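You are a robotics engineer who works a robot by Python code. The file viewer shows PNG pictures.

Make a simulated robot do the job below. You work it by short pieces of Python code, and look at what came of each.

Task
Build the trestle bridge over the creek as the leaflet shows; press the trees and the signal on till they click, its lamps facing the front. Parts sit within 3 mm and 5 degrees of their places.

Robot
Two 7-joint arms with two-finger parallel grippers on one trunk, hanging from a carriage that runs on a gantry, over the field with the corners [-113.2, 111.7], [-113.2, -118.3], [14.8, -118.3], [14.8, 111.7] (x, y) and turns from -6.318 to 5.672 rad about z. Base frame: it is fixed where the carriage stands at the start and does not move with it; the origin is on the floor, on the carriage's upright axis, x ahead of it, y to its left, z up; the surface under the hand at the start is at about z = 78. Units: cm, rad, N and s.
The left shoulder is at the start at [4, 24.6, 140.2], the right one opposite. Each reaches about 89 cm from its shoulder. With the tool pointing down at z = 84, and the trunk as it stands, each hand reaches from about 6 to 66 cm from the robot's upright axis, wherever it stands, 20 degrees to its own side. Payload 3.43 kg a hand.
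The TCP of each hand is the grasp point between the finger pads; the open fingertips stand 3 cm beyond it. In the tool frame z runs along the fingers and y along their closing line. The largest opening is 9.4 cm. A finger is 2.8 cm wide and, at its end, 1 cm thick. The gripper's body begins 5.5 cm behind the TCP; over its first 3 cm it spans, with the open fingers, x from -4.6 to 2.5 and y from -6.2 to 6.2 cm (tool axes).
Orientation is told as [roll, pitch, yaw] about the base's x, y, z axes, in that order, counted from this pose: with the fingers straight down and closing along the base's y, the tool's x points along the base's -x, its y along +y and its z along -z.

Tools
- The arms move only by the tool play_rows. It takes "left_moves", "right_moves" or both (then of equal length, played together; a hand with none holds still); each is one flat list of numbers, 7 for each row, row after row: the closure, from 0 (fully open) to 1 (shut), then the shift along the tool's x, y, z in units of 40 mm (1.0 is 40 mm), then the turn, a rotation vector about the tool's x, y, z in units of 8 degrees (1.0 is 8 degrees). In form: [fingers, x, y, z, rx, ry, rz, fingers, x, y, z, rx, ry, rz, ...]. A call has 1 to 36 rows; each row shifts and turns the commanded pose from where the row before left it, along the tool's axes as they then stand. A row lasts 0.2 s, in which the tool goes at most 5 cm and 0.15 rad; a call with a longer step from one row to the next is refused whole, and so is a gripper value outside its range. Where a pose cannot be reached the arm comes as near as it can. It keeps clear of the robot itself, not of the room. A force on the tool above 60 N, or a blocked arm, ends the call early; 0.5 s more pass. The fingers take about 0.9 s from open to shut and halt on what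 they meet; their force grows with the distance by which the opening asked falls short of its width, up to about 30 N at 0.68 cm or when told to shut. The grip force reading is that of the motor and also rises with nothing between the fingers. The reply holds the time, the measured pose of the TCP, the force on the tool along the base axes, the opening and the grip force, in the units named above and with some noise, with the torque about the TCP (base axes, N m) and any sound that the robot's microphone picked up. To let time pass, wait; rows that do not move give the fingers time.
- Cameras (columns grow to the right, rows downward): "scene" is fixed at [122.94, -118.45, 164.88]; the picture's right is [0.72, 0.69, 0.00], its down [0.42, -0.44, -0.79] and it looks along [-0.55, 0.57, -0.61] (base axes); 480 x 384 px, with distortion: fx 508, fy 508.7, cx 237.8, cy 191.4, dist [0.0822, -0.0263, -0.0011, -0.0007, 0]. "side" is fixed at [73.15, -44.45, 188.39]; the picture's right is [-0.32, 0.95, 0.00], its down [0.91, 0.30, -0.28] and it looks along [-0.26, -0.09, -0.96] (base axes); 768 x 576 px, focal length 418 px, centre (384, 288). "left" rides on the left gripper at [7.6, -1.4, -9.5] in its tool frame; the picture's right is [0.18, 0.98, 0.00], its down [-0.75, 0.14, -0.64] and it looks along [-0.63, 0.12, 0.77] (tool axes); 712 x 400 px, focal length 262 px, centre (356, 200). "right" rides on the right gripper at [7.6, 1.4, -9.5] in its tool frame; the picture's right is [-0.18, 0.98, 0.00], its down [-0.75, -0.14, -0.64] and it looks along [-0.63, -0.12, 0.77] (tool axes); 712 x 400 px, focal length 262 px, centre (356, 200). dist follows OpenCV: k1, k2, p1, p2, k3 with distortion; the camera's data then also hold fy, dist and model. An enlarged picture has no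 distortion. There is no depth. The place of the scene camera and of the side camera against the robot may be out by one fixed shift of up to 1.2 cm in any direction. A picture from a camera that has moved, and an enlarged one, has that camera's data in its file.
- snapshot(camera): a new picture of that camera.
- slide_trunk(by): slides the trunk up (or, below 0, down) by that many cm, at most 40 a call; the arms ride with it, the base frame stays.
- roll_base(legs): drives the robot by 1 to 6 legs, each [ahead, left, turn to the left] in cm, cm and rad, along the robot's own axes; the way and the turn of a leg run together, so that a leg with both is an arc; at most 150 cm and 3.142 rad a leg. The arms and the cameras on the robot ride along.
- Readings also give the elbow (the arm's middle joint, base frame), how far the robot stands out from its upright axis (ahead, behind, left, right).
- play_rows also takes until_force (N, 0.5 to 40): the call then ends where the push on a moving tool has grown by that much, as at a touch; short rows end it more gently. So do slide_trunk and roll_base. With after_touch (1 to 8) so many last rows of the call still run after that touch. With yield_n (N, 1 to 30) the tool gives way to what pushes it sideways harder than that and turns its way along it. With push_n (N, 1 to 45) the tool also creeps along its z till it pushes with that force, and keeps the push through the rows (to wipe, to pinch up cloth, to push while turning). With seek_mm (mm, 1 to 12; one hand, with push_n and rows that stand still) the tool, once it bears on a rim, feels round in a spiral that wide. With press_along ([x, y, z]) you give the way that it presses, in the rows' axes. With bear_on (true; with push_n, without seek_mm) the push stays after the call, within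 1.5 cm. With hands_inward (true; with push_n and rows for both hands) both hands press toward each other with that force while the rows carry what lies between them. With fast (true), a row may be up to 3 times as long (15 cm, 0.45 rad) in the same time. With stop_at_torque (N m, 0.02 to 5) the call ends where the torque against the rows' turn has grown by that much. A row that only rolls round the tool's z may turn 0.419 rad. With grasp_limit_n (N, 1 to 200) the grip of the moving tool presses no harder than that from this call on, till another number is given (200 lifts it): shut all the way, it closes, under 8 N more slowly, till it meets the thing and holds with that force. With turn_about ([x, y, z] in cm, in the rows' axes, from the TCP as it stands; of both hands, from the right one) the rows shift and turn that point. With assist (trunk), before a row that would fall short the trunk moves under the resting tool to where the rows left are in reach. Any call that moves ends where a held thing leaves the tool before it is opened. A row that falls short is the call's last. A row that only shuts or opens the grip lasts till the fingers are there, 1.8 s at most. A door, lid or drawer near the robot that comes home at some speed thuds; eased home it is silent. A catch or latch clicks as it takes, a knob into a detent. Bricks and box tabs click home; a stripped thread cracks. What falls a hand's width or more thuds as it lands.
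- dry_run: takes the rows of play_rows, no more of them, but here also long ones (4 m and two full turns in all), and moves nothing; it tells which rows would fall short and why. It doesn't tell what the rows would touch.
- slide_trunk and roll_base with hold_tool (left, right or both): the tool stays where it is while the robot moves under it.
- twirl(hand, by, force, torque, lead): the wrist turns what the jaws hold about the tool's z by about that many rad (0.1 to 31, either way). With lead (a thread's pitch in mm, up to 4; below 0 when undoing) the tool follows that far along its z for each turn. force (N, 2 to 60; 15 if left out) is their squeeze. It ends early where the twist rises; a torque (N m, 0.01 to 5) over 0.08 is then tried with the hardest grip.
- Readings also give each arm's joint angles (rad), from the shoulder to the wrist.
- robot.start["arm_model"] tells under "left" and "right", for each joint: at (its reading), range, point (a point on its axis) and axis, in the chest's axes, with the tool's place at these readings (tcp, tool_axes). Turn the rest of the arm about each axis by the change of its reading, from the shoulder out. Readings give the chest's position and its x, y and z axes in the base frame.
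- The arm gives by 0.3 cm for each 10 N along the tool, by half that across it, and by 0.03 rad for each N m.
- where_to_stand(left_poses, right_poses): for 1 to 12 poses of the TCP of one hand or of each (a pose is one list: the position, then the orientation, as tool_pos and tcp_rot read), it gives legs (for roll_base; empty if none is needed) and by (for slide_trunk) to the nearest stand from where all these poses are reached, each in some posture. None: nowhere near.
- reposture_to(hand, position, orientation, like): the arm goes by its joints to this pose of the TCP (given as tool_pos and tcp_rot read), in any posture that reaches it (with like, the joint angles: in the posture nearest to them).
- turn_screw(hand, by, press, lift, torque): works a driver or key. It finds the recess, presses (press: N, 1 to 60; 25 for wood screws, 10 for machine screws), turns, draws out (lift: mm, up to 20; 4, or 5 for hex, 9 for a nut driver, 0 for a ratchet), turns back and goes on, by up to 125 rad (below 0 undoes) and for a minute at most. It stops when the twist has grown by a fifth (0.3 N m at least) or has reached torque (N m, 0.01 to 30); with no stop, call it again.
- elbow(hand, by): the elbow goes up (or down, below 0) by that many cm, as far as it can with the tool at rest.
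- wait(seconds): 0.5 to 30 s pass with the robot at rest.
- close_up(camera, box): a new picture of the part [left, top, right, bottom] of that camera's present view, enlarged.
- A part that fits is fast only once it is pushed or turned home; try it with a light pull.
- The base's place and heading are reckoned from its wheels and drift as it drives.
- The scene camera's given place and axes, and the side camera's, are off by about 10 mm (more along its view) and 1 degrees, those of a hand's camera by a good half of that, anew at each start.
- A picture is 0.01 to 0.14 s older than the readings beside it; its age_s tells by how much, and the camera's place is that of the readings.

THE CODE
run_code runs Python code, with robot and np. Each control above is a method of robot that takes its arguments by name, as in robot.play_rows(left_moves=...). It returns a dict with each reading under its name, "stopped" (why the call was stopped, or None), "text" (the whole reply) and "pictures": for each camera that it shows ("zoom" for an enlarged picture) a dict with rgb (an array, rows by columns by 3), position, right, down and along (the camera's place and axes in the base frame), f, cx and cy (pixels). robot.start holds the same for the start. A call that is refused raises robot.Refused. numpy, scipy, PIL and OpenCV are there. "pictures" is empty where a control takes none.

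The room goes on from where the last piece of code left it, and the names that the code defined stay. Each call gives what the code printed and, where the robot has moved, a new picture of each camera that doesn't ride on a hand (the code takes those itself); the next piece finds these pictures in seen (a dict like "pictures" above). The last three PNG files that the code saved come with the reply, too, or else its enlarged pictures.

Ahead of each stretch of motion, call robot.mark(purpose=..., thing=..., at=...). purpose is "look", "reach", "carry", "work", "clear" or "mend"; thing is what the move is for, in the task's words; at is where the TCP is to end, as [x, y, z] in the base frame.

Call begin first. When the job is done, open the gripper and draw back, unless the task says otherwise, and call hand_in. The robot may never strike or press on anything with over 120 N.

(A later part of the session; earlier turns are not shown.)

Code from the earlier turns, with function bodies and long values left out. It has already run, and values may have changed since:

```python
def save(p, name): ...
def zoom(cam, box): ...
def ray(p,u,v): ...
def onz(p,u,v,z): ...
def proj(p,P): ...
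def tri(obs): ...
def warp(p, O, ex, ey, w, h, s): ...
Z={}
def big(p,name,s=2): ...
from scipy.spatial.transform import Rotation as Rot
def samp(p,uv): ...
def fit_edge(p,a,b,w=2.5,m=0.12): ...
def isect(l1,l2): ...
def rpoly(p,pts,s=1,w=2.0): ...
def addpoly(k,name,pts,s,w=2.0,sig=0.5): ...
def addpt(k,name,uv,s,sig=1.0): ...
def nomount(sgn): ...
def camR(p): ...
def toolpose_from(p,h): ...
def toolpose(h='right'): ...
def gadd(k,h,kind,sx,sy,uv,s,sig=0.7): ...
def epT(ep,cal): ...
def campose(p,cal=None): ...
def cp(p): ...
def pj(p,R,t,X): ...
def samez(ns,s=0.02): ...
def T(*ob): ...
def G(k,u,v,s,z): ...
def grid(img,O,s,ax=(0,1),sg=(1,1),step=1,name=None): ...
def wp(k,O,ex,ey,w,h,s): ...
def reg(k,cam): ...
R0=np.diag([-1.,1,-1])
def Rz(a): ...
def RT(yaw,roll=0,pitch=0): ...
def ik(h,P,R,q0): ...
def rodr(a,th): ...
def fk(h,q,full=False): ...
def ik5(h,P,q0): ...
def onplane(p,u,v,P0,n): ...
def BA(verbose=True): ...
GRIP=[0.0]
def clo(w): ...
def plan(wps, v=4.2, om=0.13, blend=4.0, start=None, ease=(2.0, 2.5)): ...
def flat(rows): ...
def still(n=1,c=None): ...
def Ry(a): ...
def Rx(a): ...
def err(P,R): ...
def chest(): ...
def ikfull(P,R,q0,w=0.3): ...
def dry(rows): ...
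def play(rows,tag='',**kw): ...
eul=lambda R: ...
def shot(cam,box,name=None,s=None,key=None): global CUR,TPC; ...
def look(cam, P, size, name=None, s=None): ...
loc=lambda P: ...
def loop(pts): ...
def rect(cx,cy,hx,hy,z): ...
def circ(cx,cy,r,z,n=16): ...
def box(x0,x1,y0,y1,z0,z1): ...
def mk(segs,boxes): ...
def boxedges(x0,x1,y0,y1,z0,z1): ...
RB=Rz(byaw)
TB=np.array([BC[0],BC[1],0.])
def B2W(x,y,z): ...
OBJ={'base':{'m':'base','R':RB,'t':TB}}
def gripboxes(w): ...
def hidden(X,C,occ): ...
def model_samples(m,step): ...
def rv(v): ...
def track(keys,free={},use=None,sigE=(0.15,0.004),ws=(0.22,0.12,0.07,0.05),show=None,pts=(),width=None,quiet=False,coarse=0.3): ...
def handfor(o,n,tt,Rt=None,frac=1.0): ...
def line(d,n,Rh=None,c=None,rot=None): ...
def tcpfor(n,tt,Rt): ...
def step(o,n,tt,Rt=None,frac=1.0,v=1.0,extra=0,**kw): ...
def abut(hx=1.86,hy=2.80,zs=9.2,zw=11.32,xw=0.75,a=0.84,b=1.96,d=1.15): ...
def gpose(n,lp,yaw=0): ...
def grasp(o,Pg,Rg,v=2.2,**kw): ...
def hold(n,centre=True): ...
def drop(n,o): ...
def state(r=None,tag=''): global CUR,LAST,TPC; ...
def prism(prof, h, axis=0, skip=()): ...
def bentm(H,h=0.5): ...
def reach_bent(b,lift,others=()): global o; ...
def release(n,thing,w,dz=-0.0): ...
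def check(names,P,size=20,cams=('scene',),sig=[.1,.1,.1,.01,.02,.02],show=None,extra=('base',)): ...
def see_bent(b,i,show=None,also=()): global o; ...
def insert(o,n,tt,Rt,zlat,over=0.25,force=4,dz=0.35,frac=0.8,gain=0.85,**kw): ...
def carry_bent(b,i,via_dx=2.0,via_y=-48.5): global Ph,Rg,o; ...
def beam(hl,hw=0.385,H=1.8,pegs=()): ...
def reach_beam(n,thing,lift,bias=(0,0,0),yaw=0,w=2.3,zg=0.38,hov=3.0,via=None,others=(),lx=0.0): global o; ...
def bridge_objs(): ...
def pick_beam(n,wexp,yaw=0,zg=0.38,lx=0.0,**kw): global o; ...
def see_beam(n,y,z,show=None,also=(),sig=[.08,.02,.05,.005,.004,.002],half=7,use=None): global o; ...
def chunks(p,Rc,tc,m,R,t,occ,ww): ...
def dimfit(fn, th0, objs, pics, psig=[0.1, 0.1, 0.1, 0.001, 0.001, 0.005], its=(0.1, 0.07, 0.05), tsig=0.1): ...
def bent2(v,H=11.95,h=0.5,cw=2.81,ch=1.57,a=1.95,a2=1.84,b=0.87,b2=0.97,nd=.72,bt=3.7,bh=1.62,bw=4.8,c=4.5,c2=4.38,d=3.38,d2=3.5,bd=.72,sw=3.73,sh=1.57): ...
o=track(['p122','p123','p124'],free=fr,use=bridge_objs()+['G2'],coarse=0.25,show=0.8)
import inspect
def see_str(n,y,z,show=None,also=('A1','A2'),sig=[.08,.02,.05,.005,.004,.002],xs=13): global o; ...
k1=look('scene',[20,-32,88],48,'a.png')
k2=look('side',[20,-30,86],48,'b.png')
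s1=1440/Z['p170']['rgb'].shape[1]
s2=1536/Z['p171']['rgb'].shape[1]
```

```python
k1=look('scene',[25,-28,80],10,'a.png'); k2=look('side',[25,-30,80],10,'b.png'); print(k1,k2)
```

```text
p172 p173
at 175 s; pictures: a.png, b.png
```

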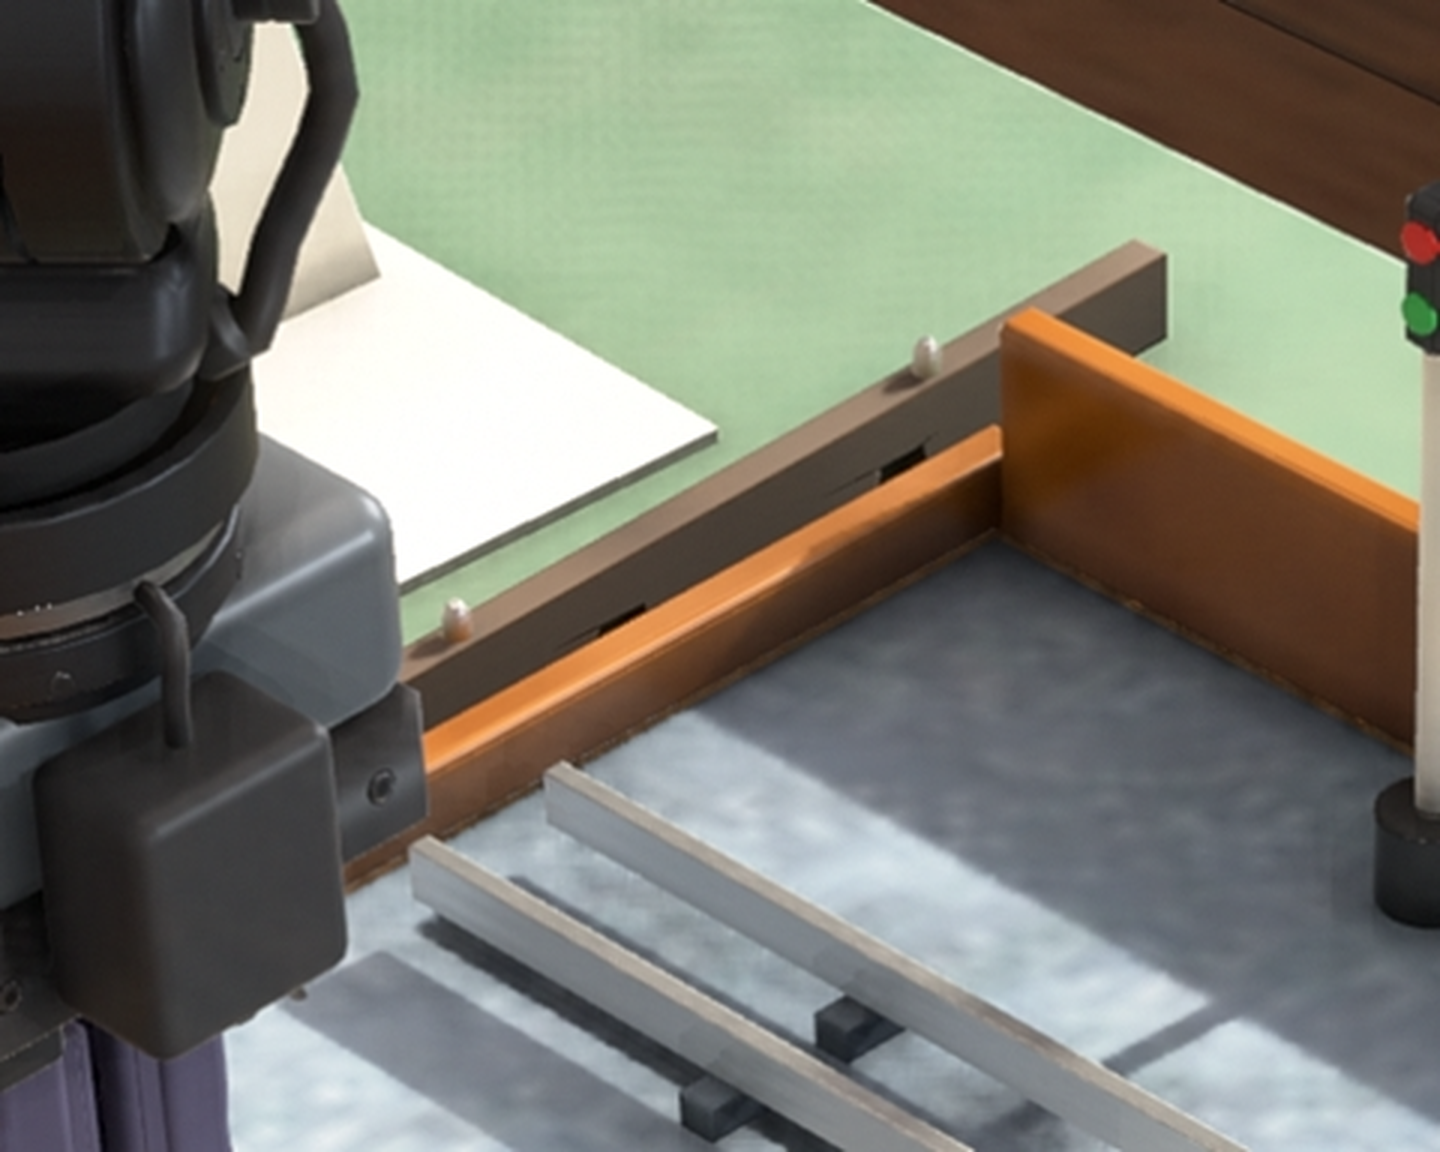

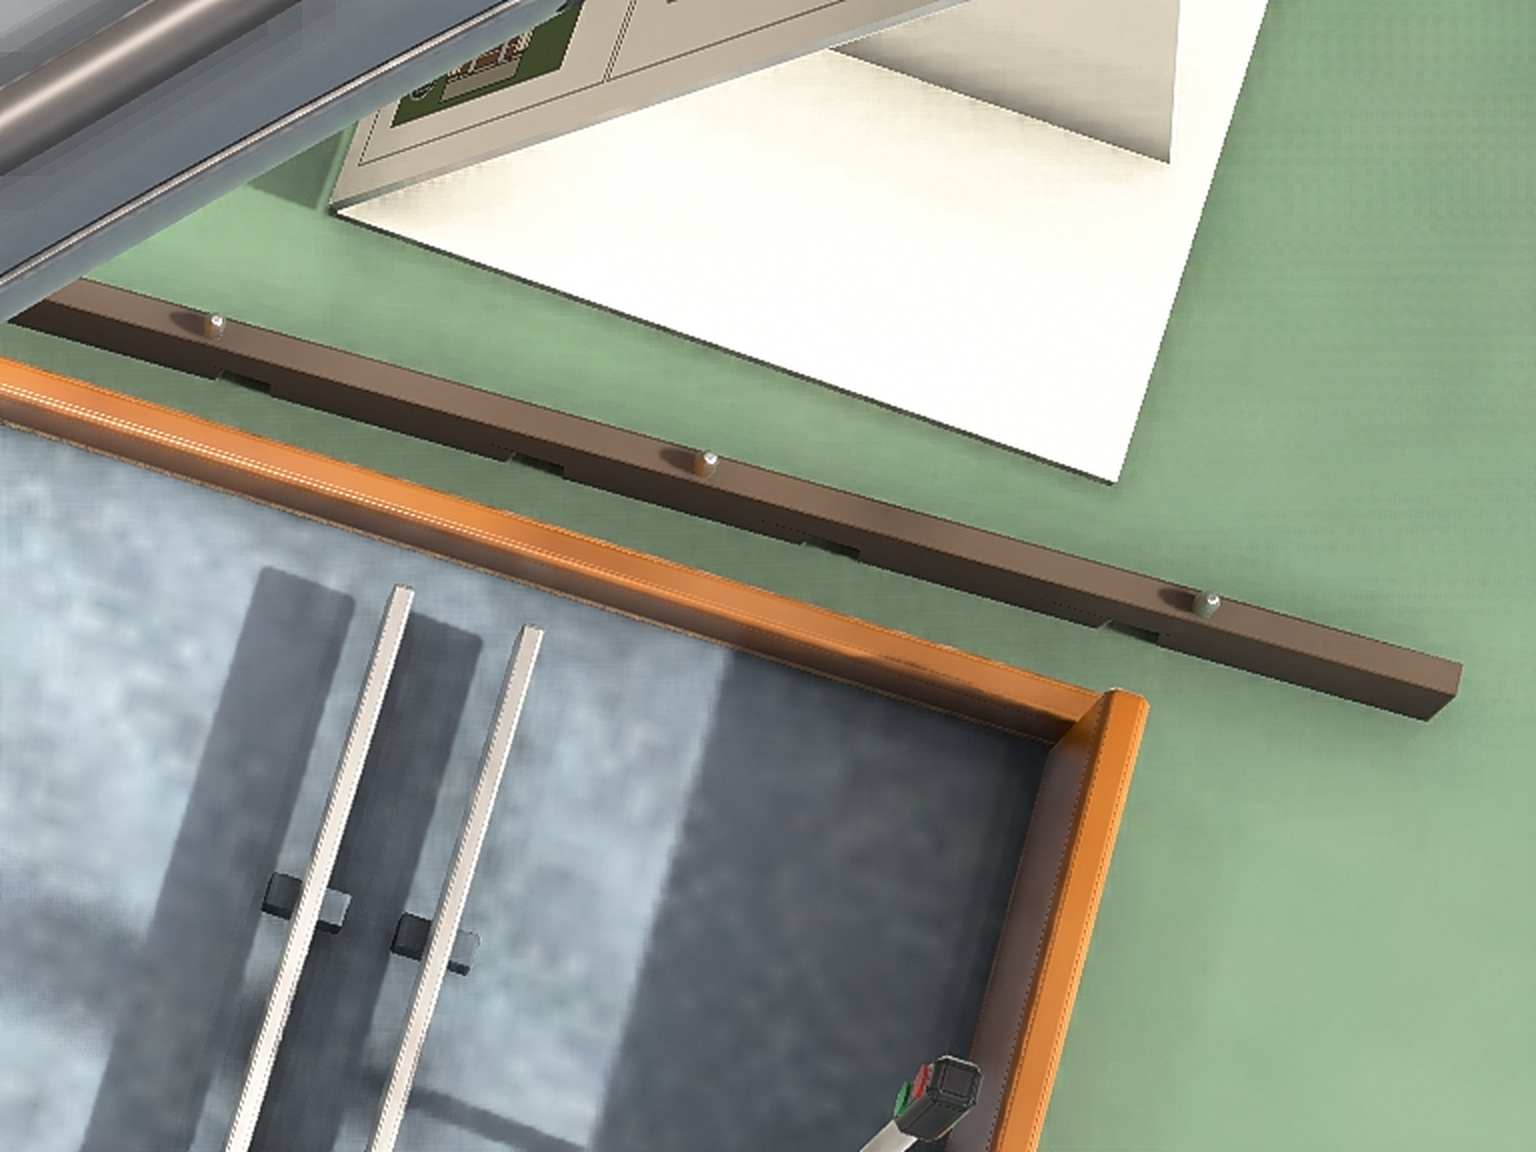

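```python
for z in (80.4,80.7,81.0,81.3):
    print(z,'outer',G('p172',700,585,3,z),G('p173',640,554,2,z),'inner',G('p172',700,618,3,z),G('p173',640,590,2,z))
print('floor',G('p172',700,693,3,79.1),G('p173',640,620,2,79.1))
print('leaflet bottom',G('p173',331,205,2,78.2), G('p173',1115,481,2,78.05))
```

```text
80.4 outer [ 25.44 -28.86  80.4 ] [ 25.58 -32.95  80.4 ] inner [ 26.2  -29.57  80.4 ] [ 26.43 -32.73  80.4 ]
80.7 outer [ 25.79 -29.17  80.7 ] [ 25.72 -32.98  80.7 ] inner [ 26.54 -29.89  80.7 ] [ 26.56 -32.76  80.7 ]
81.0 outer [ 26.14 -29.49  81.  ] [ 25.85 -33.02  81.  ] inner [ 26.88 -30.2   81.  ] [ 26.69 -32.8   81.  ]
81.3 outer [ 26.48 -29.8   81.3 ] [ 25.98 -33.05  81.3 ] inner [ 27.23 -30.51  81.3 ] [ 26.82 -32.83  81.3 ]
floor [ 26.41 -29.84  79.1 ] [ 26.57 -32.39  79.1 ]
leaflet bottom [ 18.38 -41.91  78.2 ] [ 19.26 -22.67  78.05]
at 175 s; pictures: none, as the robot has not moved
```

```python
def s2pose(up=0.0):
    t,R=OBJ['S2']['t'],OBJ['S2']['R']; ex=R[:,0]; Q=Rot.from_rotvec(ex*np.radians(9)).as_matrix(); a=Q@[0,0,1.]
    Rg=Q@RT(np.arctan2(ex[1],ex[0])); return t+[0,0,0.9]+a*(-0.2+3.0+up),Rg,a
Pg,Rg,a=s2pose(); Ph=s2pose(3.2)[0]; print(Pg,a)
g0=GRIP[0]; GRIP[0]=clo(2.3)
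wps=[(CUR[0]+[0,0,4.6],),([32,-40,95],Rot.from_rotvec(Rot.from_matrix(Rg@CUR[1].T).as_rotvec()*0.8).as_matrix()@CUR[1]),(Ph+a*4.5+[0.8,0,0],Rg,clo(1.85)),(Ph+[0.1,0,0],)]
rows=plan(wps,blend=[1.5,5,2.2],om=0.14); GRIP[0]=g0; print(len(rows)); print(robot.dry_run(right_moves=flat(rows))['text'][:500])
```

```text
[ 23.189 -32.045  81.542] [0.156 0.004 0.988]
17
every row is in reach
at 175 s; pictures: scene, side
```

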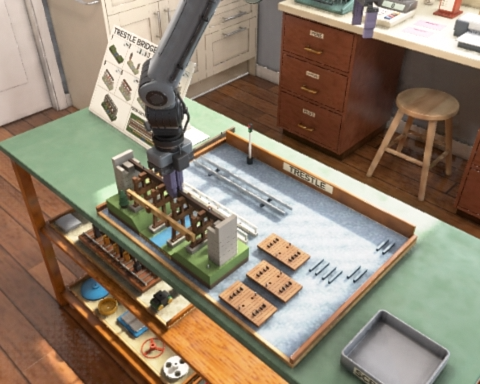

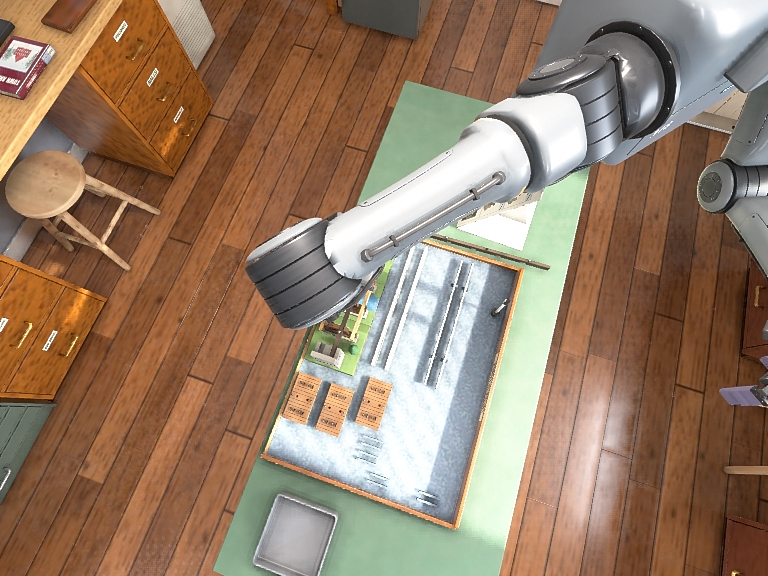

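```python
release('S1','stringer',2.3)
robot.mark(purpose='reach',thing='stringer',at=Pg.round(1).tolist())
wps[0]=(CUR[0]+[0,0,4.6],)
rows=plan(wps,blend=[1.5,5,2.2],om=0.14)
play(rows); err(Ph,Rg); print(LAST['right_joint angles'])
c=OBJ['S2']['t']
ks=[look('right',c+[0,-2,1],26),look('side',c+[0,8,1],26),look('scene',c+[0,10,1],22)]
o=track(ks,free={'S2':[.03,.03,.02,0,0,.003]},use=['S2'],show=1.2)
print(o['hand'][0],Ph)
k=look('side',[22,-32,95],36,'d.png')
```

```text
open pos [ 47.48 -60.25  94.59] rpy [ 0.015 -0.006  0.001] F [0.0, -1.0, 0.2] M [0.01, 0.01, -0.01] w 2.28 g 0.0 t 176.2
 pos [ 23.68 -32.11  84.66] rpy [0.156 0.002 1.598] F [0.2, -0.2, 0.4] M [0.0, 0.0, 0.01] w 1.82 g 0.0 t 180.0
  err pos [-0.004 -0.074 -0.047] rot mrad [-2.3 -0.9  2.1]
[-0.365, 0.757, -1.22, 1.936, -0.03, -1.028, 0.634]
 fit: p174/S2:79,0.14mm p175/S2:92,0.15mm p176/S2:112,0.17mm
 hand err [-0.23 -0.02  0.02  0.14 -4.83  1.48] sd [0.02 0.12 0.12 3.97 3.4  1.24]
 S2: moved [-0.02 -0.01  0.02 -0.   -0.    0.09] sd [0.01 0.01 0.01 0.   0.   0.59] | in base frame [-24.86  29.68  77.9 ] rpy mrad [  -0.    -0.6 1594.9]
[ 23.457 -32.124  84.679] [ 23.689 -32.032  84.703]
at 180 s; pictures: scene, side, b.png, c.png, d.png
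```

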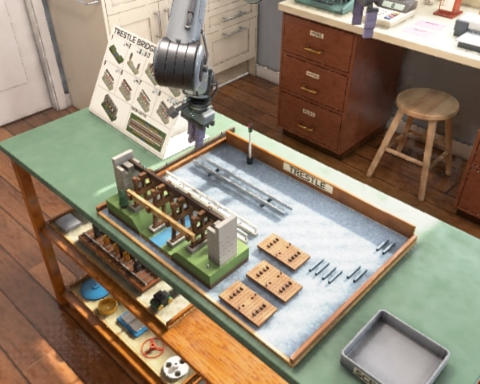

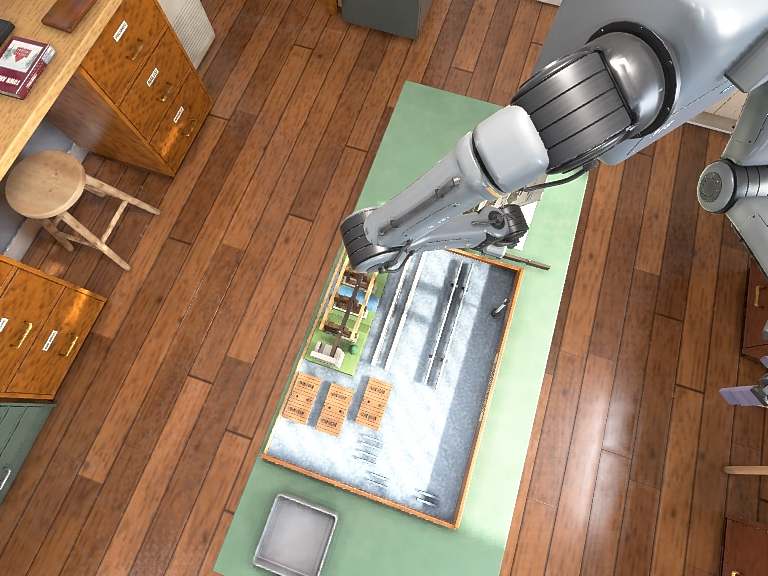

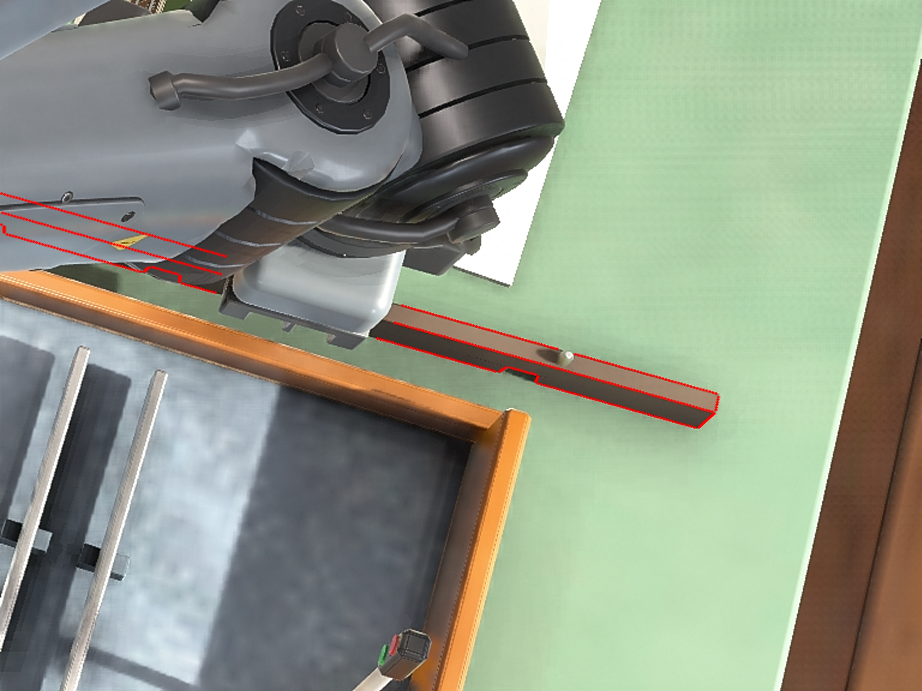

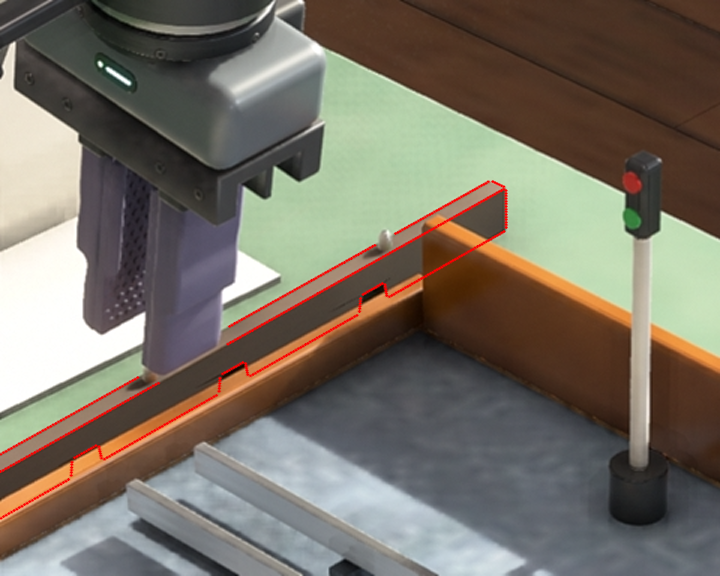

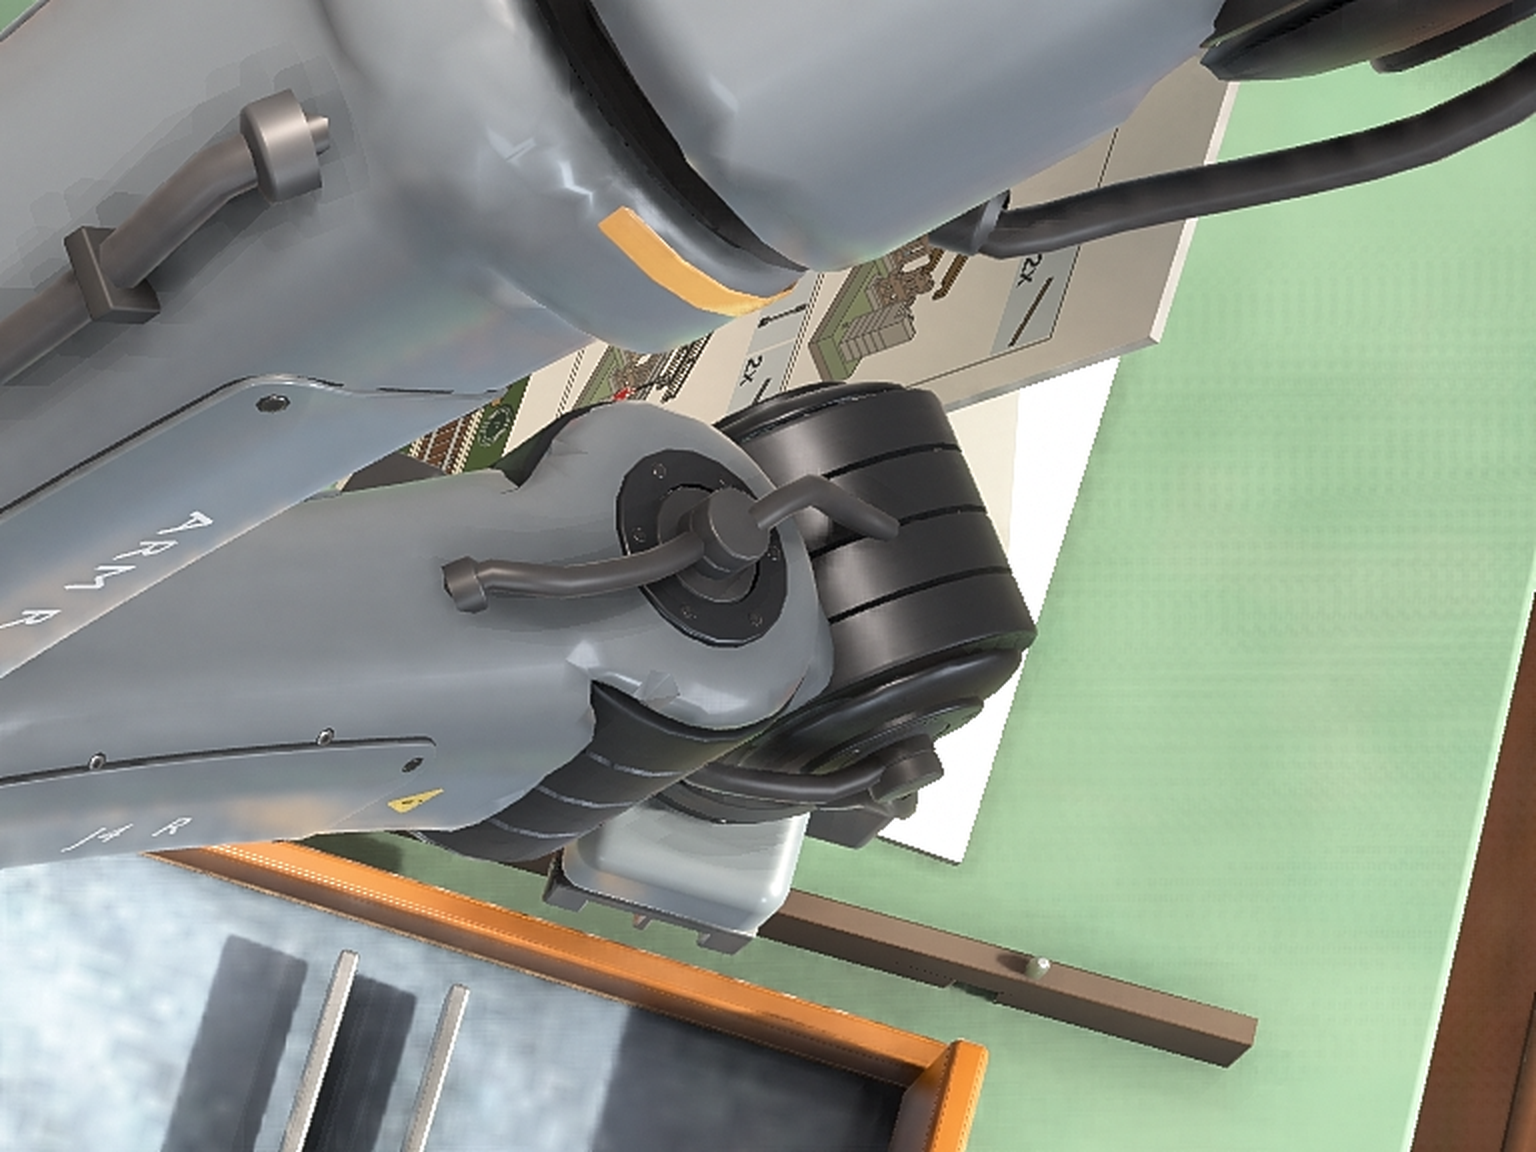

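```python
print(k,[G(k,830,382,2,z) for z in (101,103,105,107)], G(k,1160,343,2,104.38))
k2=look('scene',[22,-32,97],36,'a.png'); k3=shot('right',[0,0,712,400],'b.png')
```

```text
p177 [array([ 20.26, -32.68, 101.  ]), array([ 21.48, -32.96, 103.  ]), array([ 22.7 , -33.24, 105.  ]), array([ 23.92, -33.52, 107.  ])] [ 19.17 -26.68 104.38]
at 180 s; pictures: a.png, b.png
```

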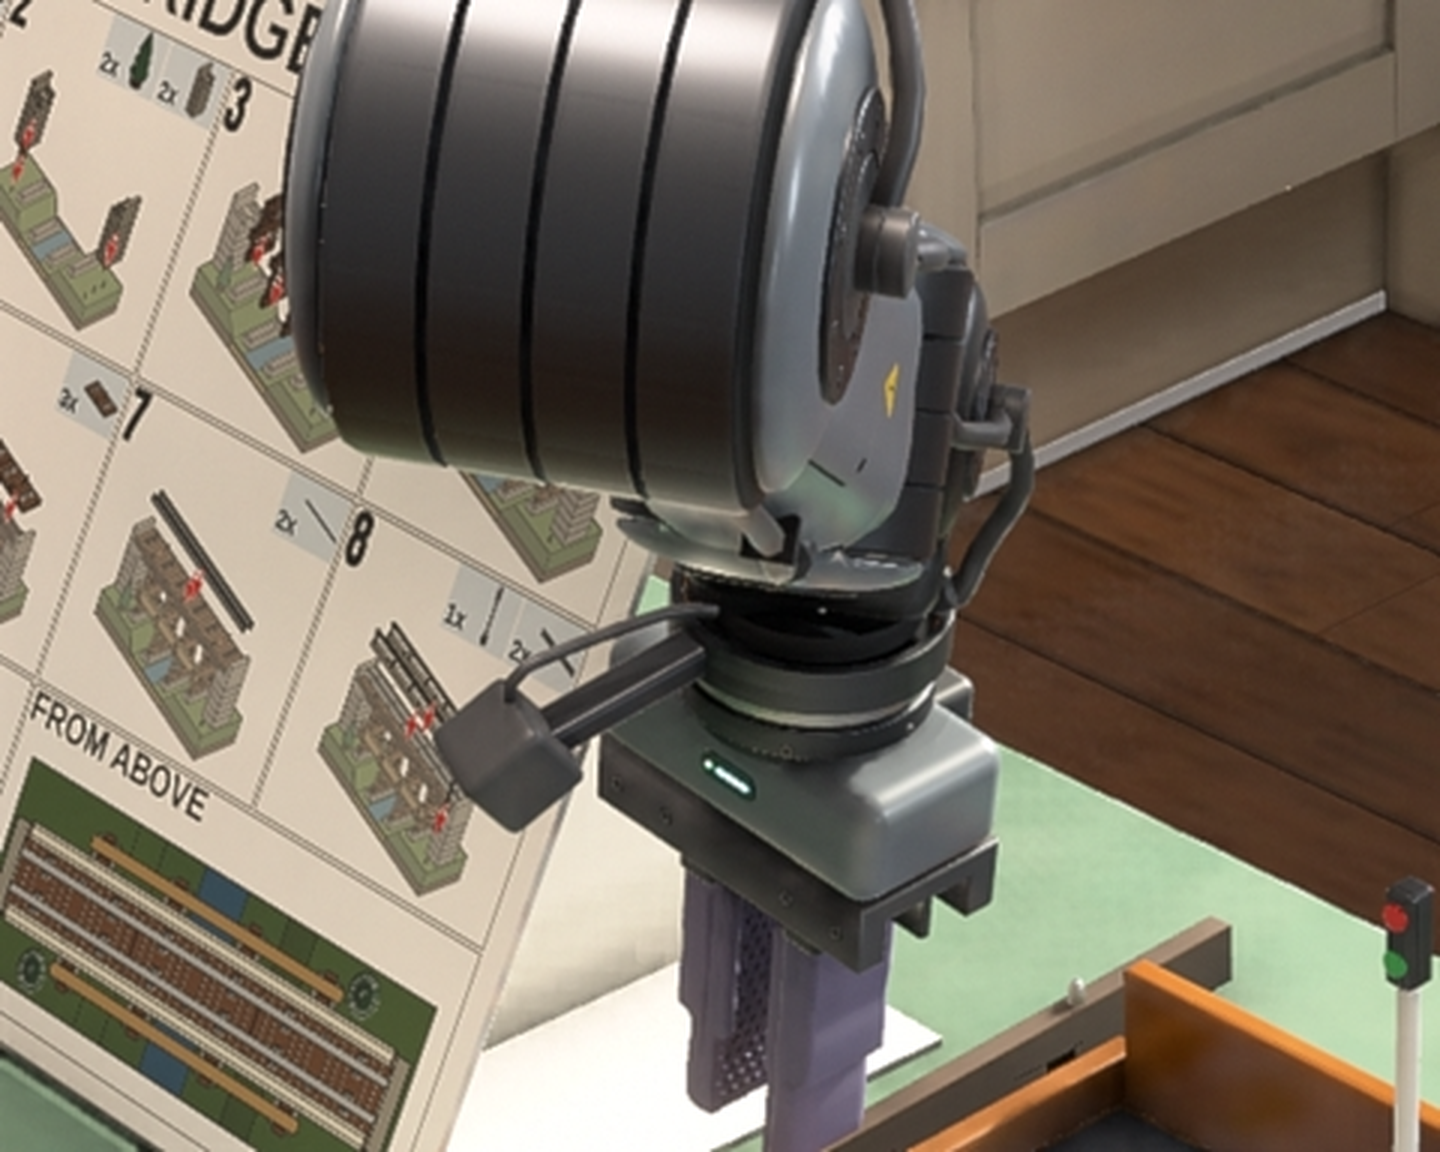

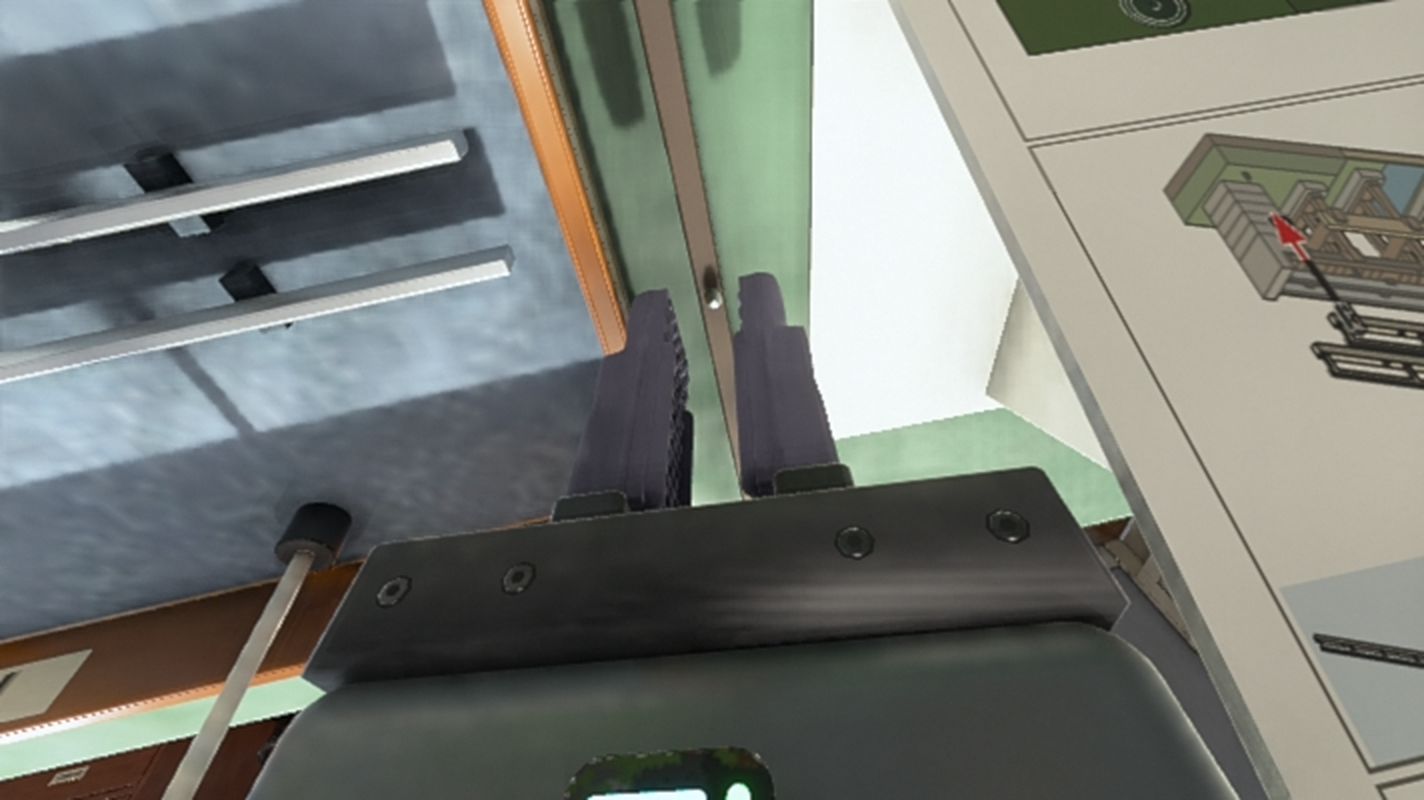

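```python
Pg,Rg,a=s2pose()
grasp(o,Pg+[0.03,0,0],Rg,v=1.8); c=OBJ['S2']['t'].copy()
# the stringer rolls with the pads
ex=OBJ['S2']['R'][:,0]; Q=Rot.from_rotvec(ex*np.radians(9)).as_matrix(); cc=c+[0,0,0.9]; OBJ['S2']['R']=Q@OBJ['S2']['R']; OBJ['S2']['t']=cc+Q@[0,0,-0.9]+[0,0,0.05]
hold('S2')
ks=[look('right',CUR[0]+CUR[1]@[2.5,0,2],20),look('side',c+[0,9,1],26),look('scene',c+[0,10,1],22)]
o=track(ks,free={'S2':[.15,.03,.12,.03,.005,.004]},use=['S2'],show=1.0); print(OBJ['S2']['t'],np.round(Rot.from_matrix(R0@OBJ['S2']['R']).as_rotvec()*1e3,1))
```

```text
grip pos [ 23.57 -31.98  81.55] rpy [ 0.163 -0.001  1.598] F [-0.9, 0.0, -0.1] M [-0.01, 0.0, 0.03] w 0.7 g 16.7 t 182.3
in hand [0.074 0.    3.703]
 fit: p180/S2:34,0.06mm p181/S2:78,0.16mm p182/S2:95,0.13mm
 hand err [-0.22  0.01  0.06  0.28  0.64  0.75] sd [0.03 0.09 0.09 3.17 3.8  2.56]
 S2: moved [-0.04 -0.01  0.   -8.31 -0.33  2.72] sd [0.09 0.02 0.08 5.88 3.31 2.41] | in base frame [-24.86  29.65  77.96] rpy mrad [ 149.4   -1.6 1598.3]
[ 0.111 -0.014  3.702] [-14.5   0.1   0.7]
at 182 s; pictures: scene, side, a.png, b.png, c.png
```

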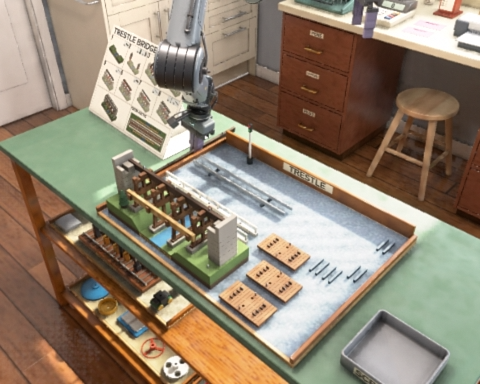

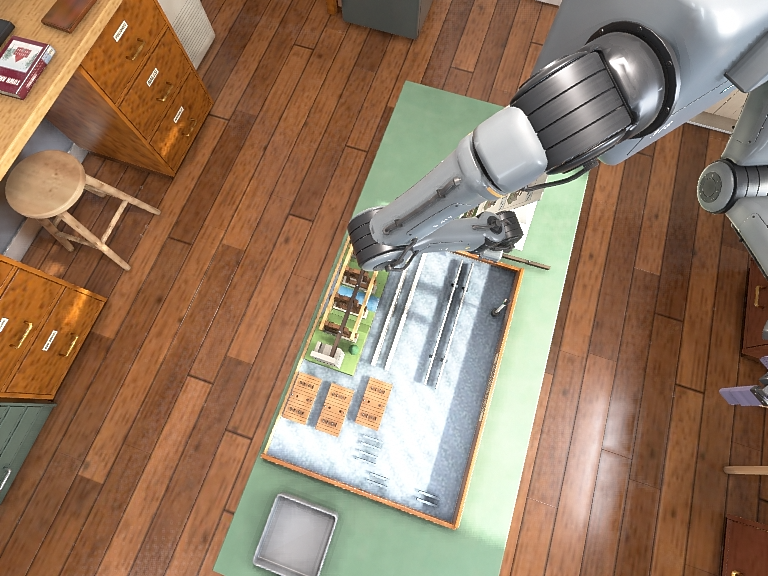

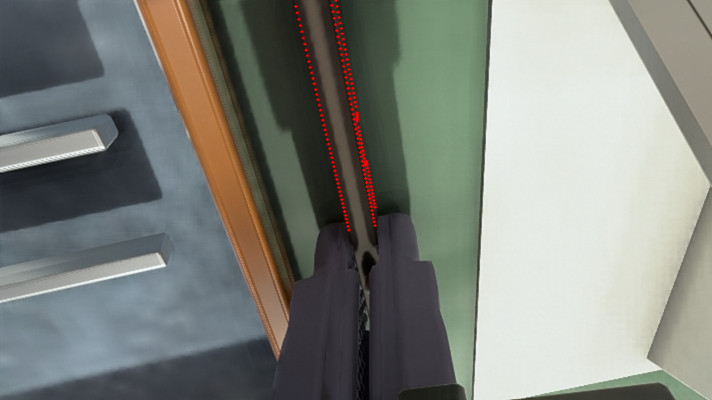

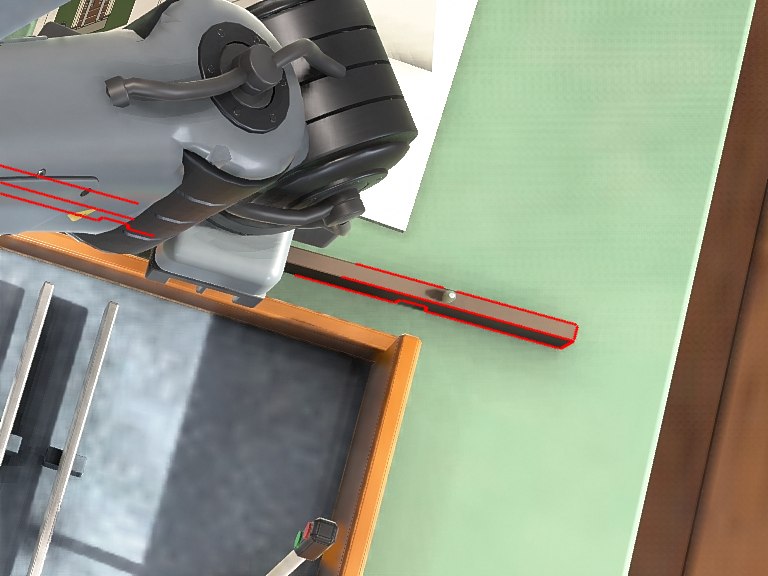

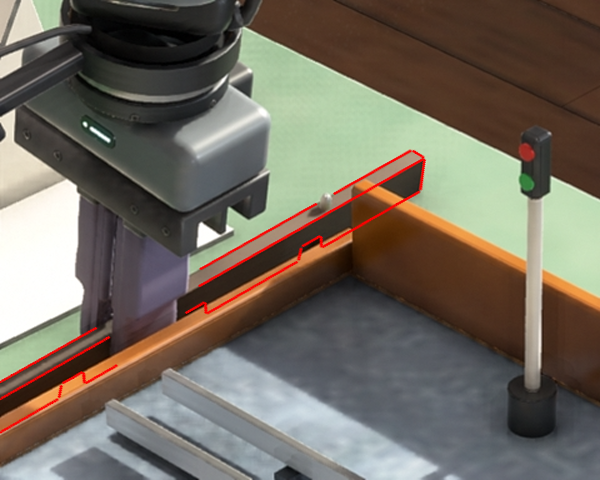

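```python
def poses(rows,start=None,sub=3):
    p,R=start or CUR; p=np.array(p,float); out=[(p.copy(),R.copy())]
    for r in rows:
        d=np.array(r[1:4])*4; w=np.radians(np.array(r[4:7])*8)
        for i in range(1,sub+1): out.append((p+R@d*i/sub,R@rv(w*i/sub)))
        p=p+R@d; R=R@rv(w)
    return out
def boxpts(b,st=0.7):
    b=np.array(b,float).ravel()
    if b.shape[0]==6: lo,hi=b[[0,2,4]],b[[1,3,5]]
    ax=[np.linspace(lo[i],hi[i],max(2,int((hi[i]-lo[i])/st)+1)) for i in range(3)]
    P=np.stack(np.meshgrid(*ax,indexing='ij'),-1).reshape(-1,3); m=((P==lo)|(P==hi)).sum(1)>=1; return P[m]
def handpts(w):
    h=w/2; return np.vstack([boxpts(b) for b in [[-1.4,1.4,h,h+1,0,3],[-1.4,1.4,-h-1,-h,0,3],[-1.45,1.45,h,h+1.45,-5.5,0.1],[-1.45,1.45,-h-1.45,-h,-5.5,0.1],[-2.4,2.4,-4.7,4.7,-10.5,-5.5],[-4.6,-2.4,-1.7,1.7,-9.5,-5.5],[-3.2,3.2,-3.2,3.2,-17,-10.5],[6.2,10,-0.3,3.1,-12.5,-8.6]]])
def dbox(P,b):
    b=np.array(b,float); lo,hi=b[[0,2,4]],b[[1,3,5]]; return np.linalg.norm(np.maximum(0,np.maximum(lo-P,P-hi)),axis=-1)
def bb(x0,x1,y0,y1,z0,z1): return [TB[0]+x0,TB[0]+x1,TB[1]+y0,TB[1]+y1,z0,z1]
OBST={'signal':[39.0,40.0,-26.3,-25.0,79,92.6],'A1':bb(-18.45,-15.35,-2.6,2.6,83,94.8),'A2':bb(15.35,18.45,-2.6,2.6,83,94.8),'caps':bb(-15.4,15.4,-2.8,2.8,80,93.8),'braces':bb(-12,12,-4.8,4.8,80,89.3),'backwall':[25.6,100,-22.8,-21.9,78,83.7],'leftwall':[25.7,26.6,-70,-22,78,80.7],'tree2':bb(12.2,14.7,3.5,6,83,88.7),'tree1':bb(-14.7,-12.2,-6,-3.5,83,88.7)}
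def dleaf(P):
    A=np.array([18.5,-41.9,78.0]); u=np.array([0.62,15.2,26.4]); L=np.linalg.norm(u); u=u/L; s=np.clip((P-A)@u,0,L); Q=A+s[:,None]*u; d=P-Q; d[:,0]=np.maximum(d[:,0],0); return np.linalg.norm(d,axis=1)
def clear(rows,held=None,w=1.0,skip=(),start=None):
    ps=poses(rows,start or o['hand']); sets={'hand':handpts(w)}
    if held is not None:
        n,b=held; sets[n]=boxpts(b,0.5)@OBJ[n]['R'].T+OBJ[n]['t']
    for nm,X in sets.items():
        res={}
        for i,(p,R) in enumerate(ps):
            P=X@R.T+p
            for k_,b in OBST.items():
                if k_ in skip: continue
                d=dbox(P,b).min()
                if d<res.get(k_,(99,))[0]: res[k_]=(round(float(d),1),round(i/3,1))
            d=dleaf(P).min()
            if d<res.get('leaflet',(99,))[0]: res['leaflet']=(round(float(d),1),round(i/3,1))
        print(nm,{k_:v for k_,v in res.items() if v[0]<5})
def slerp(Ra,Rb,f): return Rot.from_rotvec(Rot.from_matrix(Rb@Ra.T).as_rotvec()*f).as_matrix()@Ra
Ph,Rh=tcpfor('S2',B2W(0.03,-1.405+0.12,95.55),RB)
wps=[(CUR[0]+a*9,),([30,-37,99.5],slerp(CUR[1],Rh,0.12)),([43,-55,101.2],slerp(CUR[1],Rh,0.85)),(Ph+[0,0,1.3],Rh),(Ph,)]
rows=plan(wps,blend=[3,5,4,1.2],om=0.13); print(len(rows)); clear(rows,('S2',[-17.6,17.6,-.39,.39,0,2.55])); print(dry(rows)[1][:200])
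```

```text
19
hand {'caps': (2.5, 19.0), 'leftwall': (0.6, 0.0), 'leaflet': (1.3, 0.0)}
S2 {'signal': (3.2, 8.0), 'A1': (0.8, 19.0), 'A2': (0.8, 19.0), 'caps': (1.8, 19.0), 'backwall': (1.8, 2.3), 'leftwall': (1.6, 1.7), 'leaflet': (4.2, 0.3)}
every row is in reach
at 182 s; pictures: scene, side
```

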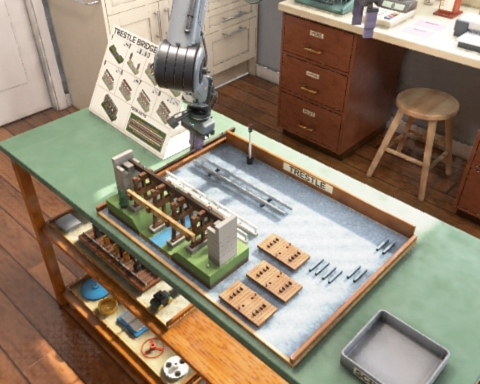

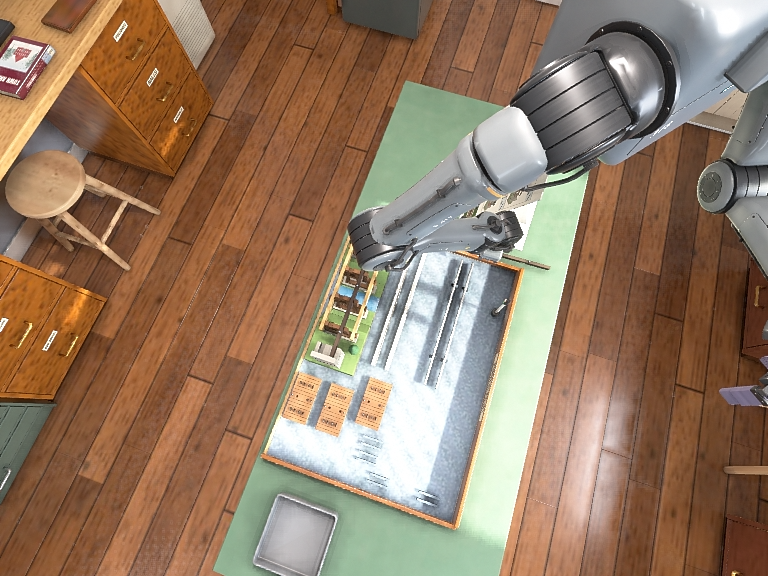

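```python
robot.mark(purpose='carry',thing='stringer',at=(Ph-[0,0,4.3]).round(1).tolist())
play(rows); err(Ph,Rh); print(LAST['right_joint angles'])
see_str('S2',-1.4,94,show=1.3,also=('S1',))
```

```text
pos [ 47.66 -63.06  99.16] rpy [0.011 0.002 0.002] F [0.2, 0.6, 0.4] M [-0.03, -0.02, 0.03] w 0.7 g 16.3 t 186.5
  err pos [-0.152 -0.021 -0.096] rot mrad [-3.5  2.5  1.2]
[-0.813, 1.724, -1.384, 2.025, 0.658, -0.251, 2.3]
 fit: p183/base:9,0.06mm p183/A1:94,0.14mm p183/B1:50,0.14mm p183/B2:93,0.11mm p183/G1:24,0.19mm p183/G2:4,0.31mm p183/S1:14,0.05mm p183/S2:86,0.07mm p184/base:82,0.07mm p184/A2:90,0.14mm p184/B1:42,0.09mm p184/B3:106,0.12mm p184/B4:103,0.14mm p184/G1:71,0.30mm p184/G2:14,0.43mm p184/S1:29,0.09mm p184/S2:98,0.07mm p185/base:65,0.06mm p185/B1:122,0.13mm p185/B3:74,0.14mm p185/B4:29,0.29mm p185/G1:52,0.18mm p185/G2:90,0.20mm p185/S1:55,0.20mm p185/S2:36,0.09mm p186/base:73,0.15mm p186/A1:38,0.20mm p186/A2:12,0.14mm p186/B1:105,0.15mm p186/B2:103,0.15mm p186/B3:96,0.12mm p186/B4:74,0.13mm p186/G1:120,0.28mm p186/G2:13,0.43mm p186/S1:33,0.08mm p186/S2:129,0.09mm
 hand err [-0.09 -0.16 -0.09 -0.67 -1.43  1.28] sd [0.01 0.01 0.01 1.06 0.73 0.56]
 S2: moved [ 0.11  0.01  0.06 -3.67  3.65  1.05] sd [0.02 0.01 0.02 3.13 1.15 0.85] | in base frame [-0.1  -1.47 95.43] rpy mrad [-7.8  4.8  3.5]
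 S1: moved [-0.01 -0.   -0.01 -1.78  0.68  1.14] sd [0.02 0.01 0.01 1.91 1.81 1.29] | in base frame [-0.07  1.44 91.22] rpy mrad [7.3 1.3 1.3]
  ends [array([-17.69,  -1.53,  95.51]), array([17.49, -1.41, 95.34])]
at 187 s; pictures: scene, side, a.png, b.png, c.png
```

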